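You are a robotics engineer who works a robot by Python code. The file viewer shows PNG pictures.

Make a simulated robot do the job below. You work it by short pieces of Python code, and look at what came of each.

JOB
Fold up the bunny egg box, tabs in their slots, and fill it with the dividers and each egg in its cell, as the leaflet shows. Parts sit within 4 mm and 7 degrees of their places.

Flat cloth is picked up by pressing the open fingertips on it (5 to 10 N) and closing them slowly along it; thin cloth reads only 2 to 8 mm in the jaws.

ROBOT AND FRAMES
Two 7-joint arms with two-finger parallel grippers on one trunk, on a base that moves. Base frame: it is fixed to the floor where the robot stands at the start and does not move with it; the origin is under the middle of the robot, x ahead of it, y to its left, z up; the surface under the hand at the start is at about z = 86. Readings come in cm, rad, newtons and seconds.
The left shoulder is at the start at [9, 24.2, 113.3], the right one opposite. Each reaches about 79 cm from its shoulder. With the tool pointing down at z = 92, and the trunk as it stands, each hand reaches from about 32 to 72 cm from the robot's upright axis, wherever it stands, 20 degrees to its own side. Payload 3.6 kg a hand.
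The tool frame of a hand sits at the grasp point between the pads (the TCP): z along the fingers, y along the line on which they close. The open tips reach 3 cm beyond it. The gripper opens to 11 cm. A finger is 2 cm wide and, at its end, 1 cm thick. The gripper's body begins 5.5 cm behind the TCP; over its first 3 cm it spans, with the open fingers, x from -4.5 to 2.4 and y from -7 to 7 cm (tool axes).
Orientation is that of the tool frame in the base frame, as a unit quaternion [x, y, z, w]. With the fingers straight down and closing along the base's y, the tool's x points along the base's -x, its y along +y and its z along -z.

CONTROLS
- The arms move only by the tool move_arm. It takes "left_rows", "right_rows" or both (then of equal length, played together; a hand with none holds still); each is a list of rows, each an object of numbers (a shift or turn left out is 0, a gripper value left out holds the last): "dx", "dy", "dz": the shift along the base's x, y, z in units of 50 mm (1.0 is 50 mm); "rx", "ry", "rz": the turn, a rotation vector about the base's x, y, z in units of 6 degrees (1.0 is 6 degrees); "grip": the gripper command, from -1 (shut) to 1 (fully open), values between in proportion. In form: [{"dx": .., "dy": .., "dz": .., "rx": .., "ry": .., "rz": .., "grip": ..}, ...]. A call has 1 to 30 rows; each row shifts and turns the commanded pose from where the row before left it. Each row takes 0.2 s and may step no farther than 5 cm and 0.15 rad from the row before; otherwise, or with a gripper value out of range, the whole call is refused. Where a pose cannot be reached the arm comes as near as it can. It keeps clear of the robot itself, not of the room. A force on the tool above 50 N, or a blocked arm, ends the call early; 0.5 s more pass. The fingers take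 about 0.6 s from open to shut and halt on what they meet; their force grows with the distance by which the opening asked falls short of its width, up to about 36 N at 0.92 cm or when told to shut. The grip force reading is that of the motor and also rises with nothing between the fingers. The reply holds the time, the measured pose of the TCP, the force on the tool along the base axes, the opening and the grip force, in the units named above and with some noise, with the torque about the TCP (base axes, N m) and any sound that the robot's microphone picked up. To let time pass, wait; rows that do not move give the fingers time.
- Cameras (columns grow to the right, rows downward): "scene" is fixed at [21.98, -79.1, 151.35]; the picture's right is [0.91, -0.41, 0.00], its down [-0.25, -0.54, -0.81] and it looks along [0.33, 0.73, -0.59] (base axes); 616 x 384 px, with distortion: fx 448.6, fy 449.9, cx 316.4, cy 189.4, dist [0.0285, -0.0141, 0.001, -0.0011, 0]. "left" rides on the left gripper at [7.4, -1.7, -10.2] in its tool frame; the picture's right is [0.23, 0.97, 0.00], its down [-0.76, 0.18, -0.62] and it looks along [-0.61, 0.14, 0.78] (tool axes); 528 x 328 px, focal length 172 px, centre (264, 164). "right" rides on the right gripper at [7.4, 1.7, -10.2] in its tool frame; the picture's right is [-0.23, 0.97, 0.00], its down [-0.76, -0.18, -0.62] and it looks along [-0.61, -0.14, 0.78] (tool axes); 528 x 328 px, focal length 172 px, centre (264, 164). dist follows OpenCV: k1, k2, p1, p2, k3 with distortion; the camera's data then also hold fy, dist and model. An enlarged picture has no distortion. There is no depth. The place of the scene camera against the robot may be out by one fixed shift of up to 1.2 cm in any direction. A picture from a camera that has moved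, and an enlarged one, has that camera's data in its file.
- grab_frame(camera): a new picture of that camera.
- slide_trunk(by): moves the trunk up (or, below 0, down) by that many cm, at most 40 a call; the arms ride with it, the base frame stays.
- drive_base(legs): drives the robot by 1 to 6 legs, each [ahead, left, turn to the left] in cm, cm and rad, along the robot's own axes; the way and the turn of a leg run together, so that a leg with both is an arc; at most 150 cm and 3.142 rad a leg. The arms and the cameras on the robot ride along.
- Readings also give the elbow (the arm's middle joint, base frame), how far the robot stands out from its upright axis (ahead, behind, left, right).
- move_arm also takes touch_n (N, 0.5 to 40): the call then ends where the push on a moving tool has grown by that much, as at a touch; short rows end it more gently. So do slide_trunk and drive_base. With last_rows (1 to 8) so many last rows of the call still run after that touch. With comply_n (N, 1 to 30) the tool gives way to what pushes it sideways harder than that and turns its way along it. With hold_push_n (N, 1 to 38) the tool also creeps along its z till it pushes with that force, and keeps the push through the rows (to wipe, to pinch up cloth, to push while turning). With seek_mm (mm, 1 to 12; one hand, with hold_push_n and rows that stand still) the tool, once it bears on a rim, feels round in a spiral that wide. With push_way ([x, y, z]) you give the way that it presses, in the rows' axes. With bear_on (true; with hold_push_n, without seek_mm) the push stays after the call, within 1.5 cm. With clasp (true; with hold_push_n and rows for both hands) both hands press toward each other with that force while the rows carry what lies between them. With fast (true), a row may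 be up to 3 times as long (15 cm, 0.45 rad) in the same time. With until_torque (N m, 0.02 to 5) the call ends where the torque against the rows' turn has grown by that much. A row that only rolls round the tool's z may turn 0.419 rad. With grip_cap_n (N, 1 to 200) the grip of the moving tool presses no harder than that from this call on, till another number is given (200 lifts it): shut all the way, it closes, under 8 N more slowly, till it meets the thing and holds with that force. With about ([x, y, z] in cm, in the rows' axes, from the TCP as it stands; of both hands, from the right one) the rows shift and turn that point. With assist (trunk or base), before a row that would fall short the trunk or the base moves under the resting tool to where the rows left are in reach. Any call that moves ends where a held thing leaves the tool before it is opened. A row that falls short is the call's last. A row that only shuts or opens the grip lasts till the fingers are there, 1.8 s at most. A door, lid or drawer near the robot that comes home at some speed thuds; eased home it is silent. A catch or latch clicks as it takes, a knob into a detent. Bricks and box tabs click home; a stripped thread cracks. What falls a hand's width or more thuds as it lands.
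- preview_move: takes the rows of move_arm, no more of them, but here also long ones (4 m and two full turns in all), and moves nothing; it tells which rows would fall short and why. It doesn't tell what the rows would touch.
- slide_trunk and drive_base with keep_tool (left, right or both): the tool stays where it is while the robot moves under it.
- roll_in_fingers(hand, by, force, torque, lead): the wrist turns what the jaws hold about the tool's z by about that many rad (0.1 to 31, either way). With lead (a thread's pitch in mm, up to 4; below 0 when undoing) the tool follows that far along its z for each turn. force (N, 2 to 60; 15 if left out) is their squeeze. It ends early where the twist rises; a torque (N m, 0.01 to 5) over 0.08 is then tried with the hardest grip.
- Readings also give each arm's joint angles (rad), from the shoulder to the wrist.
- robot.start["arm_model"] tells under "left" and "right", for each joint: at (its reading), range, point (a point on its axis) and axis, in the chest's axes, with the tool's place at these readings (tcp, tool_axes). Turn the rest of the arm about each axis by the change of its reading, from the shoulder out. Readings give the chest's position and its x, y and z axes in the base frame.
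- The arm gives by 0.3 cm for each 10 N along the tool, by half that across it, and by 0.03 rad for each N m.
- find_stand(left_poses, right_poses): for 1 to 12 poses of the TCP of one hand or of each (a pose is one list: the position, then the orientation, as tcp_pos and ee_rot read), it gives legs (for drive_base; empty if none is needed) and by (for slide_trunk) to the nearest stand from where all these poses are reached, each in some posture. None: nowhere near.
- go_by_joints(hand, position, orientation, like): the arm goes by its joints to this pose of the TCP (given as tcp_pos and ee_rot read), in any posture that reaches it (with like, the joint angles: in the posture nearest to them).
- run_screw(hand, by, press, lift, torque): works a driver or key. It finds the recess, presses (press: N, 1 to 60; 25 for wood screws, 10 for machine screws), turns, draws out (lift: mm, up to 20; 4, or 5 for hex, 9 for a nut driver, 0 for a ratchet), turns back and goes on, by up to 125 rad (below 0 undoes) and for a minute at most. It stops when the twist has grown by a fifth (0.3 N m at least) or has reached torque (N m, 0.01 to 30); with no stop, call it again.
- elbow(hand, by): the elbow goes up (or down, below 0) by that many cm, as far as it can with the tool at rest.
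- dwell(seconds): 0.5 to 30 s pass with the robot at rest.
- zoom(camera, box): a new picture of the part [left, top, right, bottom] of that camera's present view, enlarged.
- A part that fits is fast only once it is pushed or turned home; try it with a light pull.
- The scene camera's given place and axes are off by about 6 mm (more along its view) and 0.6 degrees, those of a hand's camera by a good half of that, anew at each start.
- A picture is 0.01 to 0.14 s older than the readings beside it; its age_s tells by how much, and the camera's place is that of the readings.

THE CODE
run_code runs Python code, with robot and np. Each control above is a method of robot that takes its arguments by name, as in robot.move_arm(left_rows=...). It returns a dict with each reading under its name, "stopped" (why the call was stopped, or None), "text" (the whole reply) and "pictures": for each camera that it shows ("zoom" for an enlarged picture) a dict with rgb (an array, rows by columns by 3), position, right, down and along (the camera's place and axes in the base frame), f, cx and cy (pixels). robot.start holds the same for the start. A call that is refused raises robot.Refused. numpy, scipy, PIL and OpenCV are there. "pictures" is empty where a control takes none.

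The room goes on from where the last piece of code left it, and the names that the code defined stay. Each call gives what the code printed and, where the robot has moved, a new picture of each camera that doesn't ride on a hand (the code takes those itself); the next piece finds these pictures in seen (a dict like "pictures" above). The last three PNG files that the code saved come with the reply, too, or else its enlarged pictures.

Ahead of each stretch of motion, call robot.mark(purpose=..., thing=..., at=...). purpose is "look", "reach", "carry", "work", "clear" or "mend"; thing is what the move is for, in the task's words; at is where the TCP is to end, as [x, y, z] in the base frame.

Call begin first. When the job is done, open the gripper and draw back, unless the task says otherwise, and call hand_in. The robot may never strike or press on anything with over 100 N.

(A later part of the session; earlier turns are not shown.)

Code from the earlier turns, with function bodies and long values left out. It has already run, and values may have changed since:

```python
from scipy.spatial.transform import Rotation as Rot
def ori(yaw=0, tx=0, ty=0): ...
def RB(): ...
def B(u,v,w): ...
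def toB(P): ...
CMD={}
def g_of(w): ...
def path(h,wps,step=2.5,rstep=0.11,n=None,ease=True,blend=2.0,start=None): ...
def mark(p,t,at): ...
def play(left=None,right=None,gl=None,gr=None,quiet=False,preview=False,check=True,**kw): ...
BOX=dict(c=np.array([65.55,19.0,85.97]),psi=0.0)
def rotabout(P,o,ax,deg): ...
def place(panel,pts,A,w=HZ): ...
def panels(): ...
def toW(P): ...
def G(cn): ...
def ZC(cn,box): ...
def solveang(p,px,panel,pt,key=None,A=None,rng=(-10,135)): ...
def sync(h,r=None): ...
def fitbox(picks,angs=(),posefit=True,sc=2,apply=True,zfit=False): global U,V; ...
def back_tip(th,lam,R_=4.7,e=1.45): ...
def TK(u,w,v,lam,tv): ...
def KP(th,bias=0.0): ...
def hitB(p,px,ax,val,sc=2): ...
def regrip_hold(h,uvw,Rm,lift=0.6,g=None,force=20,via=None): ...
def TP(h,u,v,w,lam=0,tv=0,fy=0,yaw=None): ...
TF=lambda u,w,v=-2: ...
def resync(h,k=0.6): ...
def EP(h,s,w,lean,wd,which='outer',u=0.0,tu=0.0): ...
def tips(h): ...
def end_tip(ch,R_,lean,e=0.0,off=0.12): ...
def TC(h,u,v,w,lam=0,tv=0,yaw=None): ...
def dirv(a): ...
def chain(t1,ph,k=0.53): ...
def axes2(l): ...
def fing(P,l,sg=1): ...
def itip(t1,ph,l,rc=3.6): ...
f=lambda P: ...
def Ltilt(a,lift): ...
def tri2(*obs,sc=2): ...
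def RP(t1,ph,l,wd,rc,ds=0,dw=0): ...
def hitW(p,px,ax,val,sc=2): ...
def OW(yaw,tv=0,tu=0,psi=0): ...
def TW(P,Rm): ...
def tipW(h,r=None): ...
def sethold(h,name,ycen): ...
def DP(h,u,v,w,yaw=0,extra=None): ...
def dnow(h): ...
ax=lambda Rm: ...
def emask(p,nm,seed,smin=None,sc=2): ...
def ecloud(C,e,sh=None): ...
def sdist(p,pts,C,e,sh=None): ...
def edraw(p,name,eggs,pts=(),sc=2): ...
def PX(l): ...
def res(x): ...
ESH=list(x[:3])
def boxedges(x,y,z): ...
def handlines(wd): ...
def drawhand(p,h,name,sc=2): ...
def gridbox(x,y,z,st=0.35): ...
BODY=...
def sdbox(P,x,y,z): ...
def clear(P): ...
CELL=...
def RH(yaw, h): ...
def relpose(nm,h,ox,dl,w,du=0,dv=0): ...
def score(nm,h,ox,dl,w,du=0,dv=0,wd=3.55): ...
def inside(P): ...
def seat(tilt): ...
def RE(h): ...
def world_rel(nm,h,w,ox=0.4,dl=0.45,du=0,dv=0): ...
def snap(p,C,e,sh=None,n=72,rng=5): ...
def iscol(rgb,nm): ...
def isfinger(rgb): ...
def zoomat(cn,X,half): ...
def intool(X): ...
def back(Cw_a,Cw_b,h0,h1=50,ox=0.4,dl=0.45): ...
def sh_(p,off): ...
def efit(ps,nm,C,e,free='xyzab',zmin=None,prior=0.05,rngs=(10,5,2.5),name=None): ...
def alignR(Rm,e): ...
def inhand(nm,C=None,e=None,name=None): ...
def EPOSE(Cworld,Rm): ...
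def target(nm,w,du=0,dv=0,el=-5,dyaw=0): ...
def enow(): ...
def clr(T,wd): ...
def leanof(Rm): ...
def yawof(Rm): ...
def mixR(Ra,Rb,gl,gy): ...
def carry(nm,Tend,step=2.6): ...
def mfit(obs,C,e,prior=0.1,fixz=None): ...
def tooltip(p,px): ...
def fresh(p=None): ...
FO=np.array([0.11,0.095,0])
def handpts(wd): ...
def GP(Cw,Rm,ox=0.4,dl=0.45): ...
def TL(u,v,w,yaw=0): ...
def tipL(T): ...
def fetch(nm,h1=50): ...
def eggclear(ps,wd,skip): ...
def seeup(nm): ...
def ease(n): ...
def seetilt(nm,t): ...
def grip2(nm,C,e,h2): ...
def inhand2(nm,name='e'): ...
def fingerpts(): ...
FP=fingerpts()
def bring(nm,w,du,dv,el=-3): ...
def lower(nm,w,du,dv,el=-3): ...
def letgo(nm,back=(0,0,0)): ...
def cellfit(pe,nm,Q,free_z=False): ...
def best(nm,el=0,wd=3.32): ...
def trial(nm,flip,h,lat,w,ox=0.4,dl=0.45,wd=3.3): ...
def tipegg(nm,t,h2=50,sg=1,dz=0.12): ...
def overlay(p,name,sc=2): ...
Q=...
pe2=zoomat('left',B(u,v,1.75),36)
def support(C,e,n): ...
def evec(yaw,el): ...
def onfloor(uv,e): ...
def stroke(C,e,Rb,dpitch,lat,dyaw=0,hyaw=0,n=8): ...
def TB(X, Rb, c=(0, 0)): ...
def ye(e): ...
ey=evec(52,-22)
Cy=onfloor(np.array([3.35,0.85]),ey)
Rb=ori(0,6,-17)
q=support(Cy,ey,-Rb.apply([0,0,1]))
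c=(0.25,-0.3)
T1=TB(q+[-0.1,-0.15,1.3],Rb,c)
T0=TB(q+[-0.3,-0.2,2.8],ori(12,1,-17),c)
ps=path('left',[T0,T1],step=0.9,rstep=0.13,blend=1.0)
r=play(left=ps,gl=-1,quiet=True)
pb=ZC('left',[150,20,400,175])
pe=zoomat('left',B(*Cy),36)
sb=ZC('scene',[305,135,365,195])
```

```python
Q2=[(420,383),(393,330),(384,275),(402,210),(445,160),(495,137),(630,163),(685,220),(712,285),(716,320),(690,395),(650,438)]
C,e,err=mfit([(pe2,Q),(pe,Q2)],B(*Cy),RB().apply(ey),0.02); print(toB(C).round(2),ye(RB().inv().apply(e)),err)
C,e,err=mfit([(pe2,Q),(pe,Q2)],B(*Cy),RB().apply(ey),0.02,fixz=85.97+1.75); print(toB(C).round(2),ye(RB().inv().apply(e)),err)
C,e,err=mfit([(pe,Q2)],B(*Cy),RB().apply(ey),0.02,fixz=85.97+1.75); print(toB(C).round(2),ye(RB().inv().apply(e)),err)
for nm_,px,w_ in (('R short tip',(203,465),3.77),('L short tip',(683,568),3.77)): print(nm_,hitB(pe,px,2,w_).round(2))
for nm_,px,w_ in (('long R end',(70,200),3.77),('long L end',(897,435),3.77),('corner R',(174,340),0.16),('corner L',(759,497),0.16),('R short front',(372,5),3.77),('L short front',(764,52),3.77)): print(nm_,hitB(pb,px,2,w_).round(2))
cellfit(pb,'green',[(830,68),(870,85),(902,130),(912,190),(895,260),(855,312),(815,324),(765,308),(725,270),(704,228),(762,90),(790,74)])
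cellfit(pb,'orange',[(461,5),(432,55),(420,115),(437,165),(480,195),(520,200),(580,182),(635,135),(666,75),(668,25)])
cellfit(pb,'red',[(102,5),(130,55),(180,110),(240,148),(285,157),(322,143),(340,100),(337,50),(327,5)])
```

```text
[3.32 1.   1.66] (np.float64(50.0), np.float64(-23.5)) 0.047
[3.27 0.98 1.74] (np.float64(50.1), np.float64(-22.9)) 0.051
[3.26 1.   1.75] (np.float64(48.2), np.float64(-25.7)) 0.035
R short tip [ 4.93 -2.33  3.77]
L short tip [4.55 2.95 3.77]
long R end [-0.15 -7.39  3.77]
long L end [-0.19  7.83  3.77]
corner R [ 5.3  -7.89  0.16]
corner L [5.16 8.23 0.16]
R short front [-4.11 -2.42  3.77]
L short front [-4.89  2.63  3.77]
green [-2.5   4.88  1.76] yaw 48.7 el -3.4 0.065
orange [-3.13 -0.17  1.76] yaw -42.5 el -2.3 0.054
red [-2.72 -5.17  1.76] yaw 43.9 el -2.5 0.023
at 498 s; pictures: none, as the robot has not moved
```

```python
BOX['c']=B(-0.06,0.15,0)
ey=evec(50,-23.5); Cy=onfloor(np.array([3.33,0.83]),ey); q=support(Cy,ey,-Rb.apply([0,0,1]))
out,off=stroke(Cy,ey,Rb,29,-0.05,0,-13); print(out[-1][2].round(2),ye(out[-1][3]),off[-1].round(2),clr(TB(q,Rb,c),0.1),clr(TB(out[-1][0],out[-1][1],c),0.1))
ps=[TB(q+[0,0,z],Rb,c) for z in (0.8,0.45,0.25,0.12,0.0,-0.1,-0.2,-0.3,-0.4)]
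r=play(left=ps,touch_n=2.0,quiet=True); print(r['stopped'],r['left_contact_force'])
def tipB(c=(0,0)): P,Rm=CMD['left']; return toB(P+Rm.apply(FO+[c[0],c[1],2.94]))
pe=zoomat('left',B(*Cy),36); fresh(pe); print((tipB(c)-q).round(2)); edraw(pe,'e0.png',[(B(*Cy),RB().apply(ey))])
sb=ZC('scene',[305,135,365,195]); edraw(sb,'sb.png',[(B(*Cy),RB().apply(ey))])
```

```text
[2.86 0.18 1.8 ] (np.float64(50.3), np.float64(5.5)) [-0.55  1.02 -0.01] ({'div': 0.4, 'front': 6.2, 'end': 5.2, 'bunny': 1.47}, 0.74) ({'div': 0.41, 'front': 5.01, 'end': 6.1, 'bunny': 2.23}, 1.13)
stopped in row 7 (left hand): the force on the tool changed by as much as was asked; the commanded pose now lies on the row's line, as far along as the tool got [-0.2, 0.6, 0.4]
[ 0.13 -0.18  0.04]
at 500 s; pictures: scene, e0.png, sb.png
```

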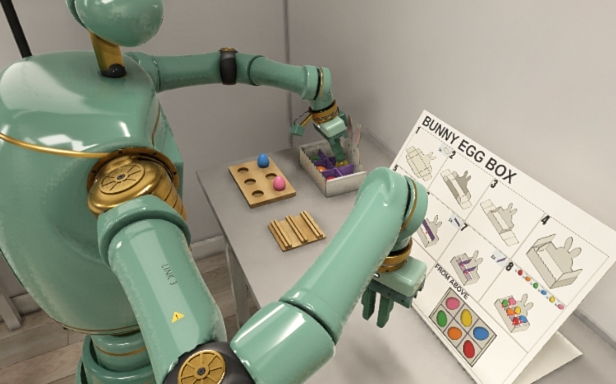

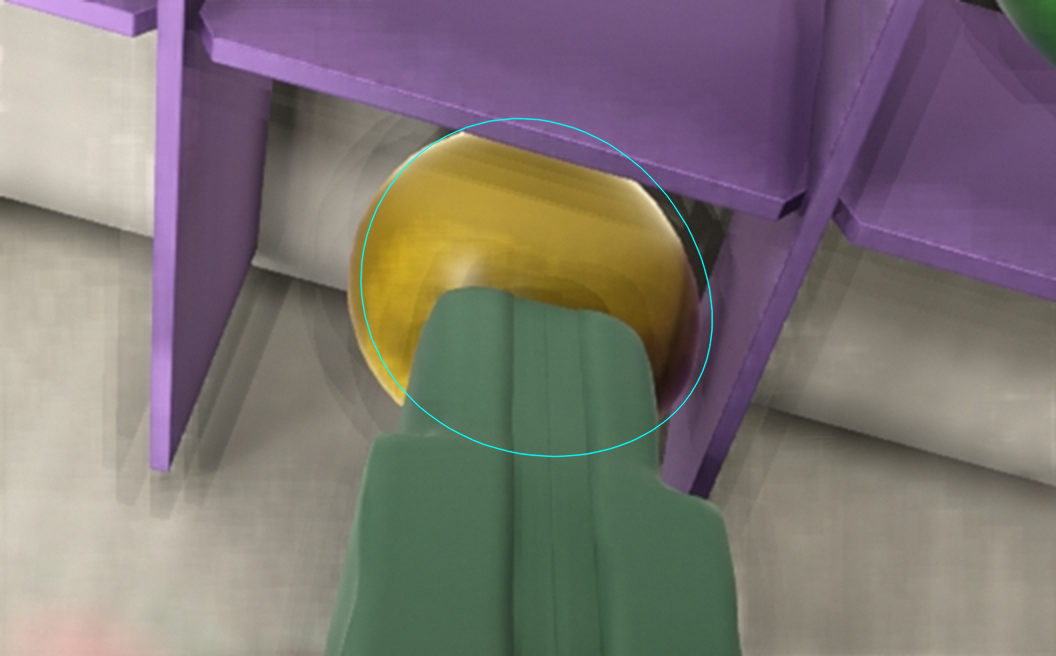

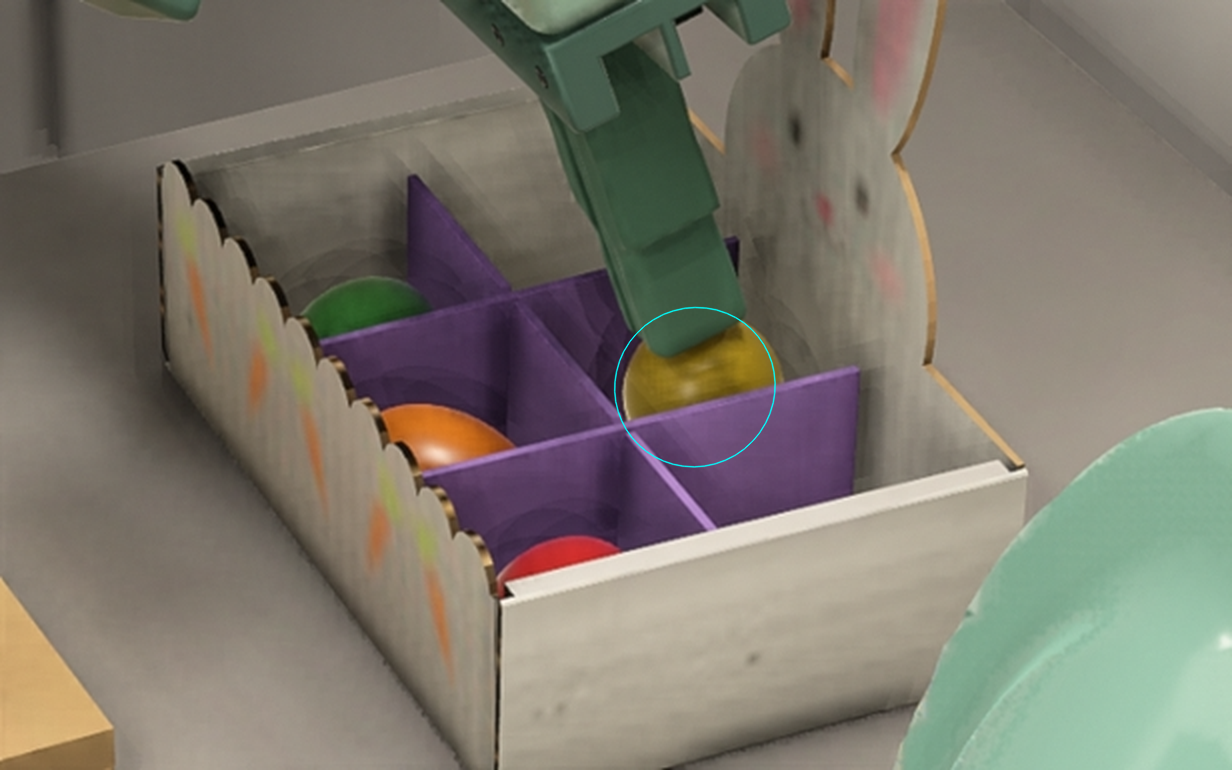

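```python
def dostroke(out,q,Rb,c,push=3.0,dz=-0.06):
    P0,R0=CMD['left']; T0=TB(q,Rb,c); dP=P0-T0[0]; dR=R0*T0[1].inv()
    ps=[(TB(X,Rq,c)[0]+dP+[0,0,dz],dR*TB(X,Rq,c)[1]) for X,Rq,_,_ in out]
    ps=[(P0+[0,0,dz],R0)]+ps+[ps[-1]]
    return ps
ps=dostroke(out,q,Rb,c)
mark('mend','yellow egg (roll it back to its place)',ps[-1][0])
r=play(left=ps,hold_push_n=3,quiet=True); print(r['stopped'],r['left_contact_force'],r.get('left_mean force'))
Ce,ee=out[-1][2:]
pe=zoomat('left',B(*Ce),36); fresh(pe); print((tipB(c)-q).round(2),(out[-1][0]-q).round(2),clr(CMD['left'],0.1)); edraw(pe,'e0.png',[(B(*Ce),RB().apply(ee))])
sb=ZC('scene',[305,135,365,195]); edraw(sb,'sb.png',[(B(*Ce),RB().apply(ee))])
pb=ZC('left',[150,20,400,175]); overlay(pb,'pb.png')
```

```text
None [-0.1, 2.3, 3.1] None
[-0.99 -1.2  -0.13] [-1.04 -1.22 -0.23] ({'div': 0.5, 'front': 5.06, 'end': 6.09, 'bunny': 2.18}, 1.12)
at 502 s; pictures: scene, e0.png, sb.png, pb.png
```

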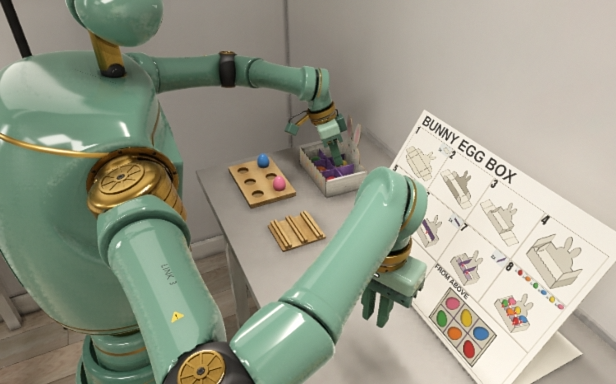

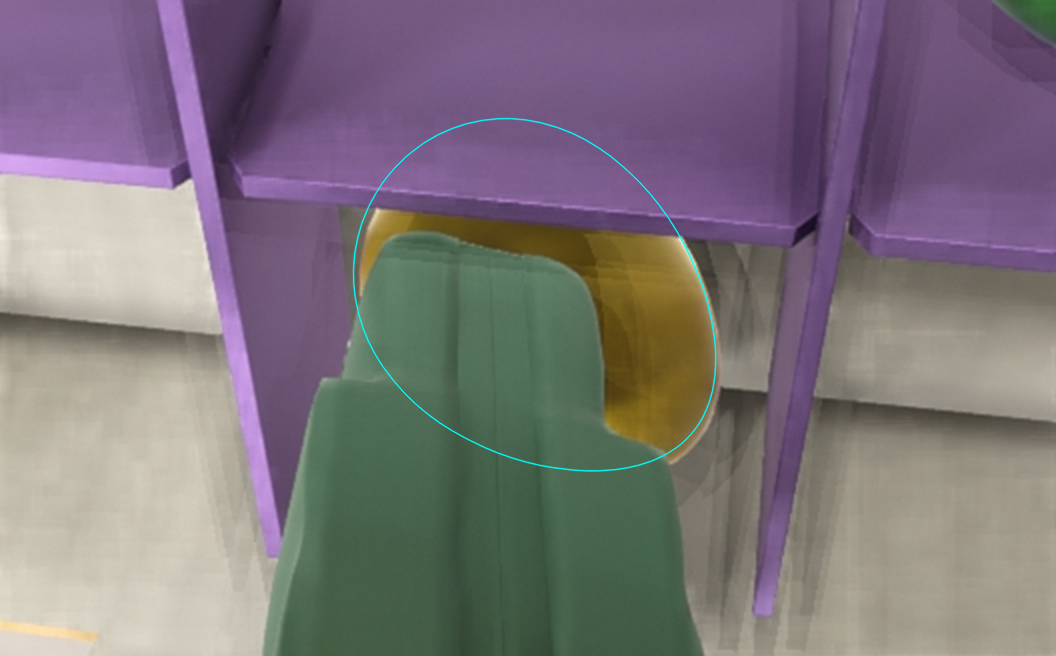

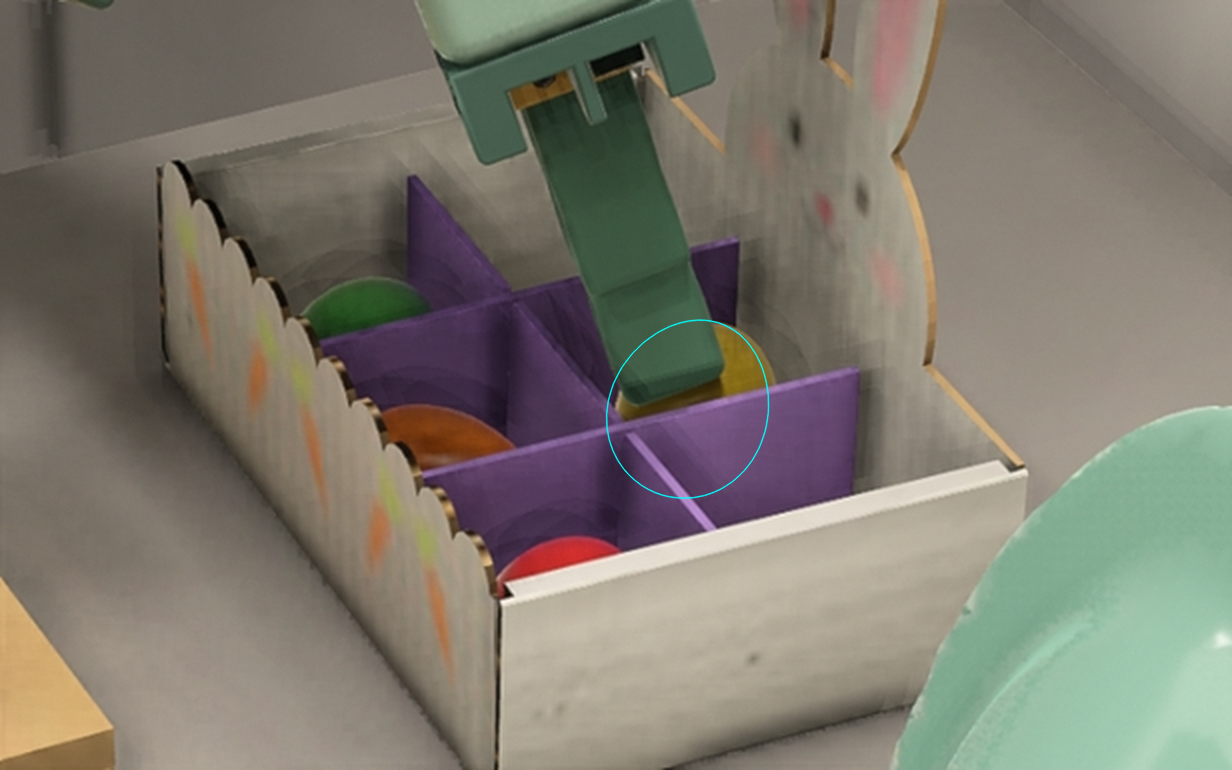

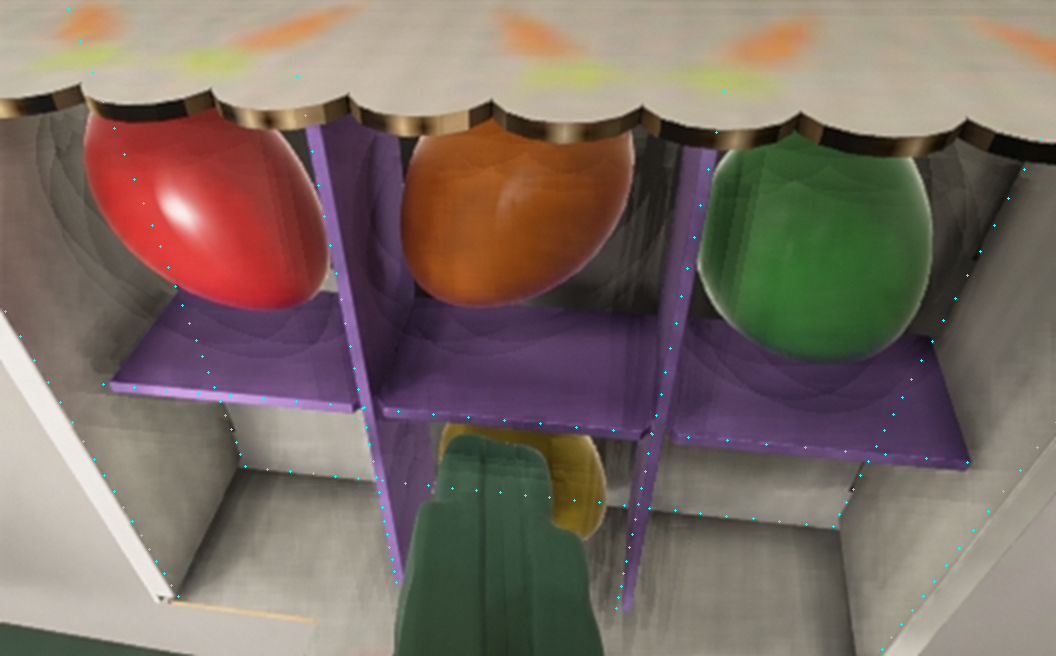

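```python
P0,R0=CMD['left']
ps=[(P0+[0,0,z],R0) for z in (0.08,0.25,0.8)]+path('left',[TB((1.6,0.0,7.3),ori(-22,6,-8))],step=1.6,rstep=0.1,start=(P0+[0,0,0.8],R0))
print([(min(clr(p,0.1)[0].values()),clr(p,0.1)[1]) for p in ps])
mark('clear','yellow egg',ps[-1][0])
r=play(left=ps,quiet=True)
pe=zoomat('left',B(*Ce),36); fresh(pe); edraw(pe,'e0.png',[(B(*Ce),RB().apply(ee))])
sb=ZC('scene',[305,135,365,195]); edraw(sb,'sb.png',[(B(*Ce),RB().apply(ee))])
pb=ZC('left',[150,10,400,165]); overlay(pb,'pb.png')
```

```text
[(0.5, 1.12), (0.55, 1.12), (0.7, 1.12), (0.95, 0.94), (1.73, 1.27), (2.3, 1.65), (2.34, 1.64)]
at 504 s; pictures: scene, e0.png, sb.png, pb.png
```

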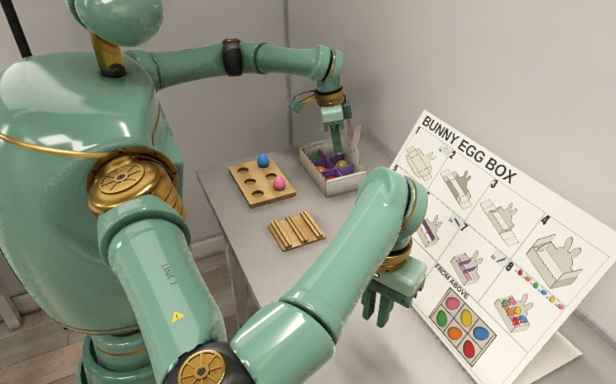

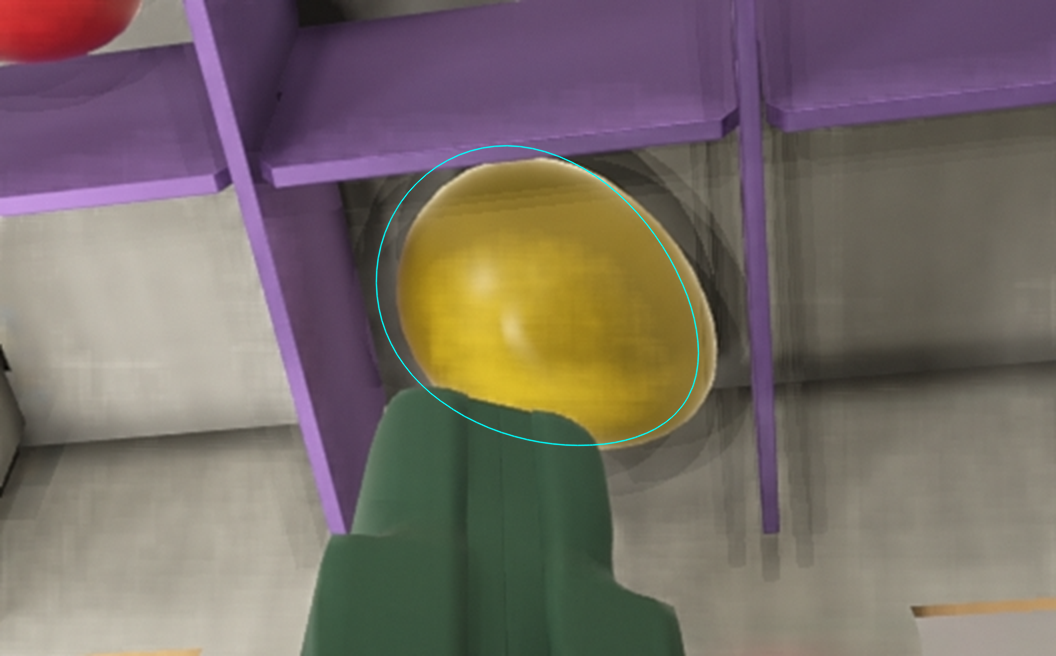

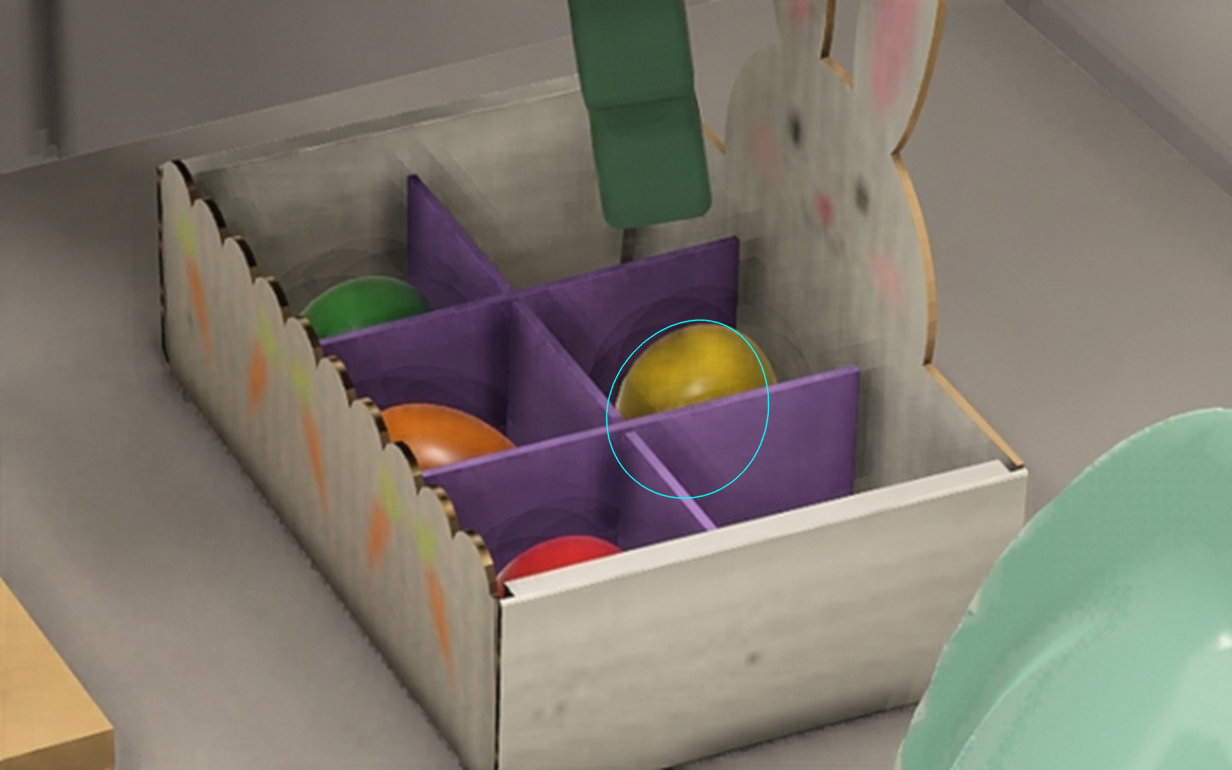

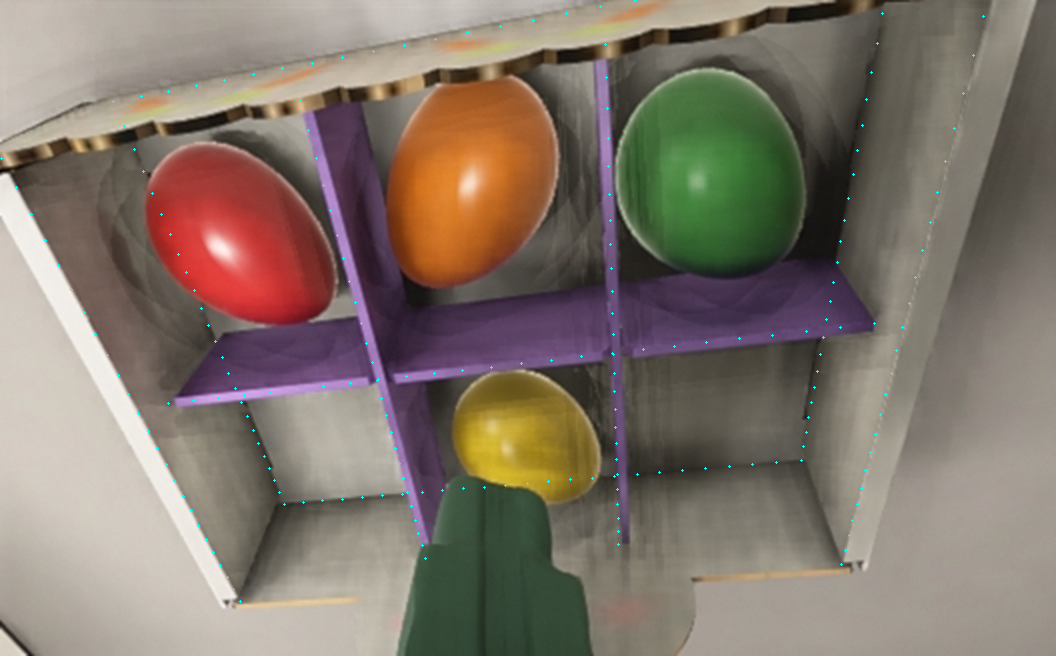

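```python
cellfit(pe,'yellow',[(432,383),(408,335),(398,285),(410,228),(447,183),(490,163),(560,160),(610,181),(665,230),(703,290),(717,350),(705,400),(668,434),(605,449)])
cellfit(pb,'red',[(200,141),(165,157),(146,200),(158,250),(200,298),(255,322),(300,322),(330,298),(335,265),(315,215),(275,170),(235,147)])
cellfit(pb,'orange',[(430,92),(400,142),(387,200),(395,255),(420,283),(445,289),(490,272),(535,228),(558,165),(548,110),(522,78)])
cellfit(pb,'green',[(710,68),(665,85),(630,125),(617,180),(632,230),(675,268),(725,279),(775,262),(801,222),(803,165),(782,110),(748,78)])
for nm_,px,w_ in (('corner R',(279,504),0.16),('corner L',(806,462),0.16),('long R end',(176,402),3.77),('long L end',(874,327),3.77),('L short front',(601,62),3.77),('L short tip',(625,541),3.77),('R short front',(310,115),3.77),('R short',(424,540),3.77)): print(nm_,hitB(pb,px,2,w_).round(2))
```

```text
yellow [3.01 0.42 1.76] yaw 49.2 el -0.9 0.039
red [-2.65 -5.32  1.76] yaw 51.7 el 11.6 0.041
orange [-3.   -0.26  1.76] yaw -44.7 el 2.0 0.044
green [-2.36  4.77  1.76] yaw 44.8 el -9.4 0.012
corner R [ 5.29 -8.03  0.16]
corner L [5.39 8.02 0.16]
long R end [-0.13 -7.49  3.77]
long L end [-0.04  7.72  3.77]
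L short front [-4.98  2.53  3.77]
L short tip [4.91 2.77 3.77]
R short front [-4.97 -2.49  3.77]
R short [ 4.4  -2.5   3.77]
at 504 s; pictures: none, as the robot has not moved
```

```python
def stroke2(C,e,hy,tv,tu,segs,k=1.0):
    """segs: (egg yaw change, roll to the egg's left, pitch up, rows); the hand turns about its own axis with the egg"""
    C=C.copy(); e=e.copy(); Rq=ori(hy,tv,tu); q=support(C,e,-Rq.apply([0,0,1])); X=q.copy(); q0=q.copy(); out=[]; sub=6; off=[np.zeros(3)]; dn=np.array([0,0,-1.])
    for dyaw,lat,dpitch,n in segs:
        for i in range(n*sub):
            d=np.r_[e[:2]/np.linalg.norm(e[:2]),0]; w=(np.radians(dpitch)*np.cross(d,[0,0,1])-lat/1.6*d+[0,0,np.radians(dyaw)])/(n*sub)
            pf=support(C,e,dn); nn=-Rq.apply([0,0,1]); q=support(C,e,nn); dR=Rot.from_rotvec(w)
            hy+=k*np.degrees(w@nn); Rn=ori(hy,tv,tu); dH=Rn*Rq.inv()
            q2=pf+dR.apply(q-pf); X=q2+dH.apply(X-q); Rq=Rn; C=pf+dR.apply(C-pf); e=dR.apply(e); C=onfloor(C,e)
            if (i+1)%sub==0: out.append((X.copy(),Rq,C.copy(),e.copy(),hy)); off.append(Rq.inv().apply(support(C,e,-Rq.apply([0,0,1]))-X))
    return q0,out,np.array(off)
def eggwall(C,e): return round(min(clear(ecloud(C,e)[::5]).values()),2)
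ey=evec(49,-1); Cy=onfloor(np.array([2.98,0.42]),ey)
segs=[(-29,0,0,4),(0,-0.42,0,3),(50,0,0,6),(0,0.42,0,3),(-25,0,0,4)]
for hy,tv,tu in ((5,0,-20),(5,0,-24),(12,0,-22),(0,0,-22)):
    q,out,off=stroke2(Cy,ey,hy,tv,tu,segs); c=-(off.max(0)+off.min(0))[:2]/2
    cl=[clr(TB(o[0],o[1],c),0.1) for o in out]
    print((hy,tv,tu),'hy',np.round([o[4] for o in out]).min(),np.round([o[4] for o in out]).max(),'end',out[-1][2].round(2),ye(out[-1][3]),'span',np.ptp(off,axis=0).round(2),c.round(2),'fing',min(min(x[0].values()) for x in cl),'body',min(x[1] for x in cl),'egg',min(eggwall(o[2],o[3]) for o in out))
```

```text
(5, 0, -20) hy -27.0 22.0 end [2.74 0.15 1.76] (np.float64(45.0), np.float64(-1.0)) span [0.39 0.81 0.02] [-0.11 -0.11] fing 0.19 body 1.28 egg 0.05
(5, 0, -24) hy -27.0 21.0 end [2.74 0.15 1.76] (np.float64(45.0), np.float64(-1.0)) span [0.41 0.89 0.02] [-0.11 -0.1 ] fing 0.04 body 2.03 egg 0.05
(12, 0, -22) hy -20.0 28.0 end [2.74 0.15 1.76] (np.float64(45.0), np.float64(-1.0)) span [0.42 0.87 0.02] [-0.08 -0.12] fing 0.04 body 1.7 egg 0.05
(0, 0, -22) hy -32.0 16.0 end [2.74 0.15 1.76] (np.float64(45.0), np.float64(-1.0)) span [0.4  0.82 0.02] [-0.13 -0.09] fing 0.15 body 1.44 egg 0.05
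at 504 s; pictures: none, as the robot has not moved
```

```python
hy,tv,tu=3,0,-18
q,out,off=stroke2(Cy,ey,hy,tv,tu,segs); c=-(off.max(0)+off.min(0))[:2]/2+[0.3,0]; Rb=ori(hy,tv,tu)
cl=[clr(TB(o[0],o[1],c),0.1) for o in out]; print(c,[min(x[0].values()) for x in cl],min(x[1] for x in cl),[eggwall(o[2],o[3]) for o in out])
def touchegg(q,Rb,c,via=()):
    ps=path('left',list(via)+[TB(q+[0,0,0.9],Rb,c)],step=1.5,rstep=0.12,blend=1.0)
    print('way',min(min(clr(p,0.1)[0].values()) for p in ps),min(clr(p,0.1)[1] for p in ps))
    r=play(left=ps,gl=-1,quiet=True); fresh()
    r=play(left=[TB(q+[0,0,z],Rb,c) for z in (0.45,0.25,0.12,0.0,-0.1,-0.2,-0.3,-0.4)],touch_n=2.0,quiet=True); fresh()
    print(r['stopped'],r['left_contact_force'],(tipB(c)-q).round(2))
    if not r['stopped'] or abs(tipB(c)[2]-q[2])>0.3: raise RuntimeError('no touch')
def rows_for(out,q,Rb,c,dz=-0.04):
    P0,R0=CMD['left']; T0=TB(q,Rb,c); dR=R0*T0[1].inv(); dX=tipB(c)-q
    return [TB(o[0]+dX+[0,0,dz],RB().inv()*dR*RB()*o[1],c) for o in out]
def seeegg(Ce,ee):
    pe=zoomat('left',B(*Ce),36); fresh(pe); edraw(pe,'e0.png',[(B(*Ce),RB().apply(ee))])
    sb=ZC('scene',[305,135,365,195]); edraw(sb,'sb.png',[(B(*Ce),RB().apply(ee))])
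    pb=ZC('left',[150,10,400,165]); overlay(pb,'pb.png'); return pe,sb,pb
mark('mend','yellow egg (ease it to its place)',TB(q,Rb,c)[0])
touchegg(q,Rb,c)
PS=rows_for(out,q,Rb,c)
r=play(left=PS[:7],hold_push_n=3,quiet=True); print(r['stopped'],r['left_contact_force'])
pe,sb,pb=seeegg(*out[6][2:4]); print((CMD['left'][0]-PS[6][0]).round(2),clr(CMD['left'],0.1))
```

```text
[ 0.18018588 -0.10755398] [1.03, 0.91, 0.77, 0.65, 0.86, 0.9, 0.63, 0.65, 0.7, 0.79, 0.81, 0.68, 0.57, 0.66, 0.76, 0.58, 0.64, 0.72, 0.82, 0.8] 0.6 [0.35, 0.37, 0.27, 0.19, 0.15, 0.1, 0.05, 0.14, 0.26, 0.38, 0.51, 0.45, 0.36, 0.32, 0.27, 0.22, 0.29, 0.36, 0.45, 0.54]
way 1.22 1.11
stopped in row 6 (left hand): the force on the tool changed by as much as was asked; the commanded pose now lies on the row's line, as far along as the tool got [0.7, 0.3, 1.4] [-0.2   0.    0.01]
None [-0.8, -0.3, 4.1]
[-0.02  0.02  0.03] ({'div': 0.65, 'front': 5.13, 'end': 5.72, 'bunny': 1.47}, 0.86)
at 509 s; pictures: scene, e0.png, sb.png, pb.png
```

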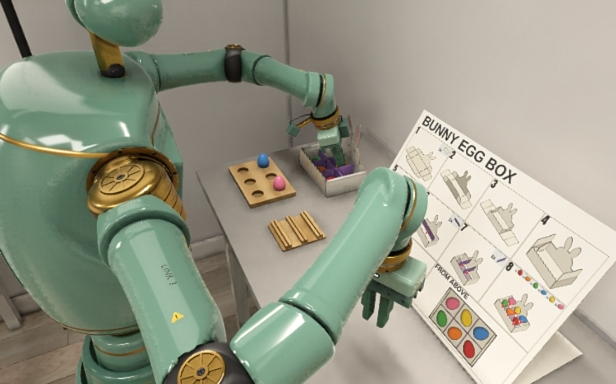

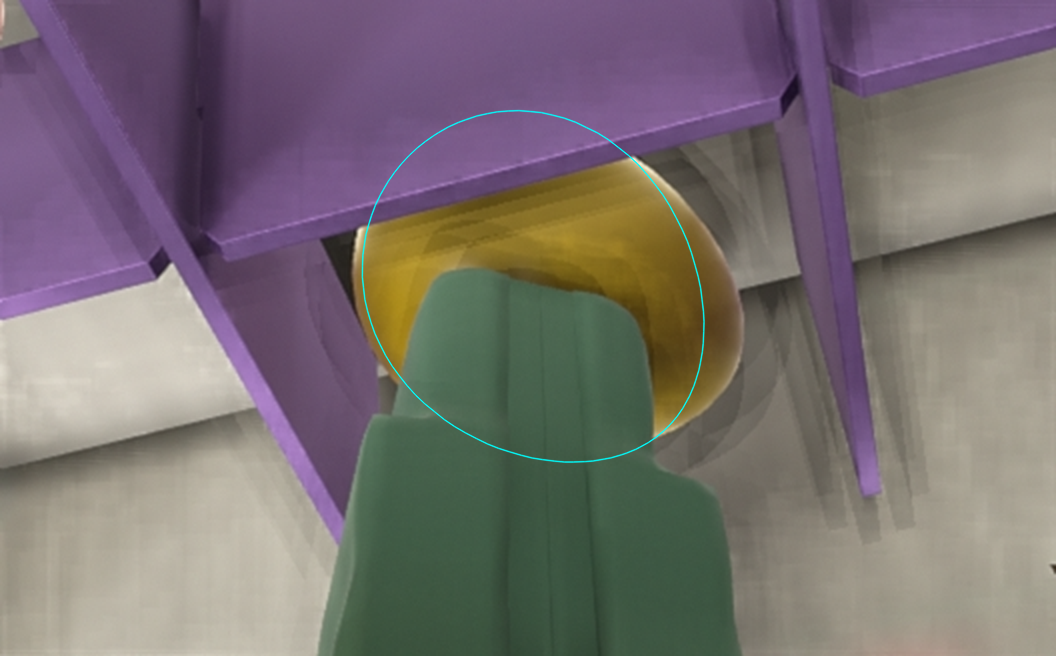

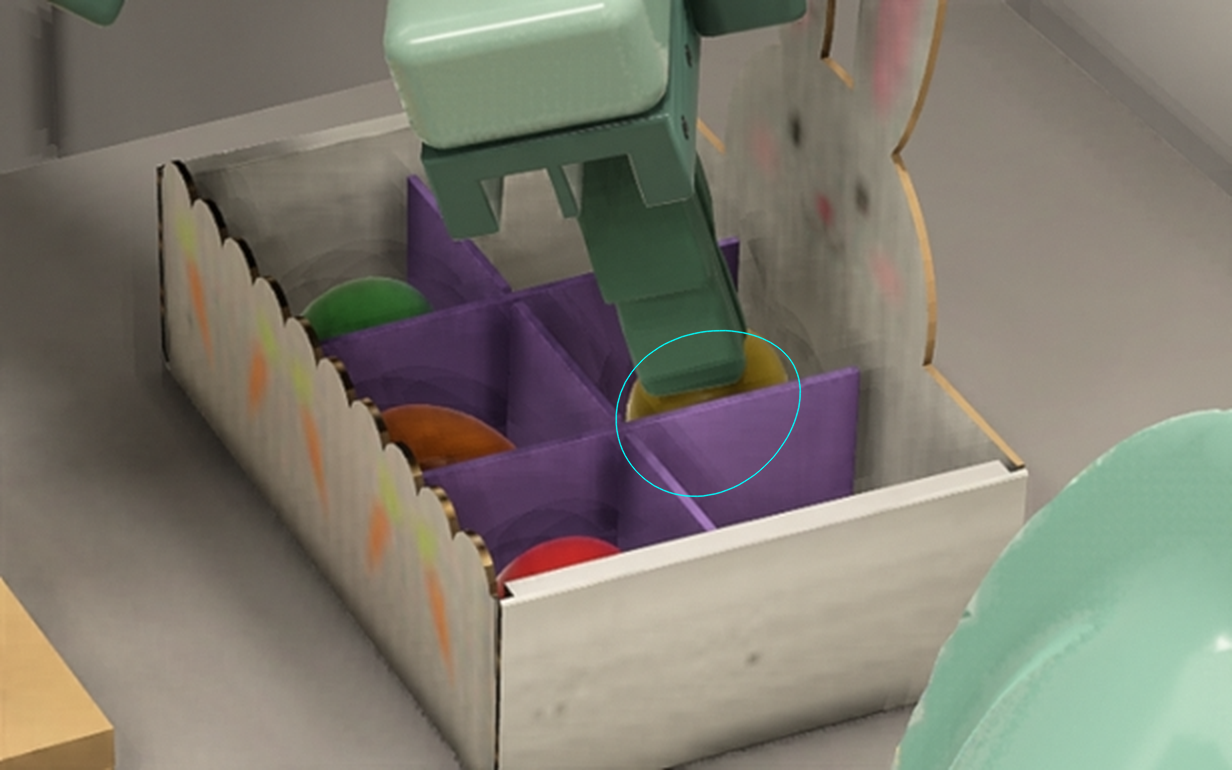

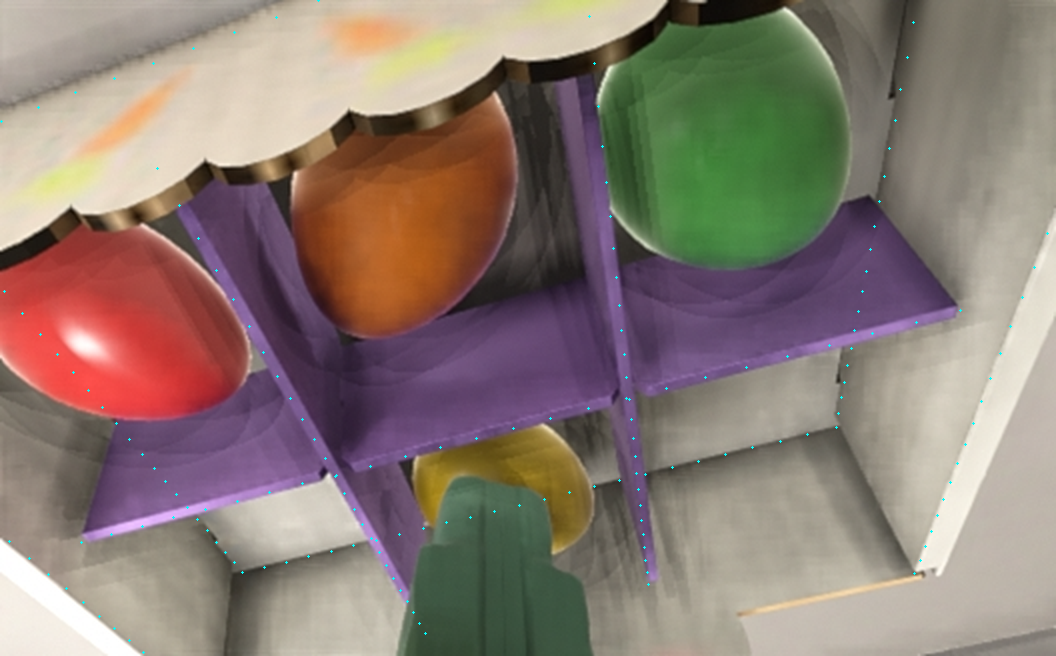

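```python
cellfit(pe,'yellow',[(356,232),(353,280),(365,332),(393,380),(637,159),(690,207),(730,268),(744,325),(732,378),(698,415),(657,436)])
ey=evec(47,-2); Cy=onfloor(np.array([3.12,0.22]),ey)
segs=[(0,-0.16,0,2),(38,0,0,5),(0,0.47,0,3),(-40,0,0,5)]
for hy,tv,tu in ((-43,0,-22),(-43,8,-22),(-38,8,-20),(-48,8,-22),(-43,12,-20)):
    q,out,off=stroke2(Cy,ey,hy,tv,tu,segs); c=np.array([-(off.max(0)+off.min(0))[0]/2+0.1,0])
    cl=[clr(TB(o[0],o[1],c),1.0) for o in out]
    print((hy,tv,tu),'hy',np.round([o[4] for o in out]).min(),np.round([o[4] for o in out]).max(),'end',out[-1][2].round(2),ye(out[-1][3]),'offy',off[:,1].round(2),c.round(2),'fing',min(min(x[0].values()) for x in cl),'body',min(x[1] for x in cl),'egg',min(eggwall(o[2],o[3]) for o in out))
```

```text
yellow [3.11 0.02 1.76] yaw 50.3 el 8.5 0.013
(-43, 0, -22) hy -46.0 -9.0 end [2.78 0.14 1.75] (np.float64(44.6), np.float64(-2.0)) offy [ 0.   -0.   -0.01  0.06  0.15  0.25  0.36  0.46  0.48  0.49  0.49  0.38
  0.26  0.17  0.08  0.  ] [0.09 0.  ] fing -0.11 body 0.7 egg 0.15
(-43, 8, -22) hy -47.0 -9.0 end [2.78 0.14 1.75] (np.float64(44.6), np.float64(-2.0)) offy [ 0.   -0.01 -0.01  0.1   0.22  0.34  0.48  0.62  0.62  0.64  0.66  0.51
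  0.36  0.24  0.11  0.  ] [0.15 0.  ] fing -0.11 body 0.5 egg 0.15
(-38, 8, -20) hy -42.0 -3.0 end [2.78 0.14 1.75] (np.float64(44.6), np.float64(-2.0)) offy [ 0.    0.    0.01  0.11  0.23  0.34  0.47  0.59  0.59  0.59  0.58  0.46
  0.32  0.2   0.08 -0.02] [0.17 0.  ] fing -0.09 body 0.31 egg 0.15
(-48, 8, -22) hy -52.0 -14.0 end [2.78 0.14 1.75] (np.float64(44.6), np.float64(-2.0)) offy [ 0.   -0.01 -0.03  0.08  0.2   0.32  0.46  0.6   0.61  0.64  0.67  0.53
  0.38  0.26  0.14  0.03] [0.13 0.  ] fing -0.11 body 0.37 egg 0.15
(-43, 12, -20) hy -48.0 -9.0 end [2.78 0.14 1.75] (np.float64(44.6), np.float64(-2.0)) offy [ 0.   -0.01 -0.01  0.11  0.24  0.38  0.52  0.66  0.67  0.68  0.7   0.55
  0.4   0.26  0.12  0.  ] [0.18 0.  ] fing -0.09 body 0.25 egg 0.15
at 509 s; pictures: none, as the robot has not moved
```

```python
def stroke3(C,e,Rq,segs):
    """two fingertip edges on the egg: the hand follows its turn about the upright and about the slot"""
    C=C.copy(); e=e.copy(); q=support(C,e,-Rq.apply([0,0,1])); X=q.copy(); q0=q.copy(); out=[]; sub=6; off=[np.zeros(3)]; dn=np.array([0,0,-1.])
    for dyaw,lat,dpitch,n in segs:
        for i in range(n*sub):
            d=np.r_[e[:2]/np.linalg.norm(e[:2]),0]; wh=(np.radians(dpitch)*np.cross(d,[0,0,1])-lat/1.6*d)/(n*sub); wz=np.array([0,0,np.radians(dyaw)])/(n*sub)
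            pf=support(C,e,dn); nn=-Rq.apply([0,0,1]); q=support(C,e,nn); dR=Rot.from_rotvec(wh+wz); ty=Rq.apply([0,1,0])
            dH=Rot.from_rotvec(wz+wh-(wh@ty)*ty)
            q2=pf+dR.apply(q-pf); X=q2+dH.apply(X-q); Rq=dH*Rq; C=pf+dR.apply(C-pf); e=dR.apply(e); C=onfloor(C,e)
            if (i+1)%sub==0: out.append((X.copy(),Rq,C.copy(),e.copy())); off.append(Rq.inv().apply(support(C,e,-Rq.apply([0,0,1]))-X))
    return q0,out,np.array(off)
ey=evec(49,-2); Cy=onfloor(np.array([3.25,0.22]),ey)
segs=[(37,0,0,5),(0,0.5,0,3),(-41,0,0,5)]
for hy,sd,ln in ((-20,0,-18),(-20,-5,-18),(-15,-5,-18),(-25,-5,-18),(-20,-8,-20),(-10,-5,-16),(-10,0,-16),(-5,0,-18)):
    Rb=Rot.from_euler('z',hy,degrees=True)*ori(0,sd,ln)
    q,out,off=stroke3(Cy,ey,Rb,segs); c=np.array([-(off.max(0)+off.min(0))[0]/2+0.35,0])
    cl=[clr(TB(q,Rb,c),1.0)]+[clr(TB(o[0],o[1],c),1.0) for o in out]
    print((hy,sd,ln),'end',out[-1][2].round(2),ye(out[-1][3]),'span',np.ptp(off,axis=0).round(2),c.round(2),'fing',min(min(x[0].values()) for x in cl),'body',min(x[1] for x in cl),'egg',min(eggwall(o[2],o[3]) for o in out))
```

```text
(-20, 0, -18) end [2.77 0.24 1.75] (np.float64(44.4), np.float64(-2.0)) span [0.49 0.07 0.01] [0.6 0. ] fing 0.24 body 0.17 egg 0.05
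(-20, -5, -18) end [2.77 0.24 1.75] (np.float64(44.4), np.float64(-2.0)) span [0.48 0.05 0.01] [0.59 0.  ] fing 0.29 body -0.15 egg 0.05
(-15, -5, -18) end [2.77 0.24 1.75] (np.float64(44.4), np.float64(-2.0)) span [0.47 0.05 0.01] [0.58 0.  ] fing 0.24 body -0.33 egg 0.05
(-25, -5, -18) end [2.77 0.24 1.75] (np.float64(44.4), np.float64(-2.0)) span [0.49 0.05 0.01] [0.59 0.  ] fing 0.33 body 0.04 egg 0.05
(-20, -8, -20) end [2.77 0.24 1.75] (np.float64(44.4), np.float64(-2.0)) span [0.47 0.04 0.01] [0.58 0.  ] fing 0.12 body 0.02 egg 0.05
(-10, -5, -16) end [2.77 0.24 1.75] (np.float64(44.4), np.float64(-2.0)) span [0.46 0.06 0.01] [0.58 0.  ] fing 0.26 body -0.47 egg 0.05
(-10, 0, -16) end [2.77 0.24 1.75] (np.float64(44.4), np.float64(-2.0)) span [0.47 0.08 0.01] [0.59 0.  ] fing 0.31 body -0.06 egg 0.05
(-5, 0, -18) end [2.77 0.24 1.75] (np.float64(44.4), np.float64(-2.0)) span [0.45 0.07 0.01] [0.58 0.  ] fing 0.14 body 0.12 egg 0.05
at 509 s; pictures: none, as the robot has not moved
```

```python
segs=[(0,-0.1,0,1),(35,0,0,5),(0,0.5,0,3),(-39,0,0,5)]
res=[]
for hy in (-35,-28,-20,-12):
  for sd in (0,5,10):
    for ln in (-18,-21,-24):
      Rb=Rot.from_euler('z',hy,degrees=True)*ori(0,sd,ln)
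      q,out,off=stroke3(Cy,ey,Rb,segs); c=np.array([0.85-off[:,0].max(),0])
      cl=[clr(TB(q,Rb,c),1.0)]+[clr(TB(out[i][0],out[i][1],c),1.0) for i in (0,5,8,13)]
      f=min(min(x[0].values()) for x in cl); b=min(x[1] for x in cl); res.append((min(f,b*0.7),hy,sd,ln,f,b,c.round(2),out[-1][2].round(2)))
for x in sorted(res,key=lambda x:-x[0])[:6]: print(x)
```

```text
(0.35, -28, 0, -21, 0.35, 0.55, array([0.75, 0.  ]), array([2.84, 0.19, 1.75]))
(0.32, -20, 0, -24, 0.32, 1.03, array([0.76, 0.  ]), array([2.84, 0.19, 1.75]))
(0.32, -12, 0, -24, 0.32, 0.74, array([0.76, 0.  ]), array([2.84, 0.19, 1.75]))
(0.308, -20, 0, -21, 0.38, 0.44, array([0.76, 0.  ]), array([2.84, 0.19, 1.75]))
(0.3, -28, 0, -24, 0.3, 0.96, array([0.75, 0.  ]), array([2.84, 0.19, 1.75]))
(0.28, -35, 0, -24, 0.28, 0.7, array([0.75, 0.  ]), array([2.84, 0.19, 1.75]))
at 509 s; pictures: none, as the robot has not moved
```

```python
Rb=Rot.from_euler('z',-22,degrees=True)*ori(0,0,-22.5); c=np.array([0.6,0])
q,out,off=stroke3(Cy,ey,Rb,segs)
P0,R0=CMD['left']; T1=TB(q+[0,0,1.0],Rb,c)
ps=[(P0+[0,0,0.2],R0)]+path('left',[T1],step=0.5,rstep=0.08,start=(P0+[0,0,0.45],R0))
print([(min(clr(p,1.0)[0].values()),clr(p,1.0)[1]) for p in ps])
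r=play(left=ps,gl=[None,None,g_of(1.0)],quiet=True); print(r['left_width'])
pe,sb,pb=seeegg(Cy,ey)
```

```text
[(0.25, 0.86), (0.32, 0.91), (0.5, 1.12), (0.72, 1.4), (0.84, 1.28), (0.82, 1.17)]
1.0
at 511 s; pictures: scene, e0.png, sb.png, pb.png
```

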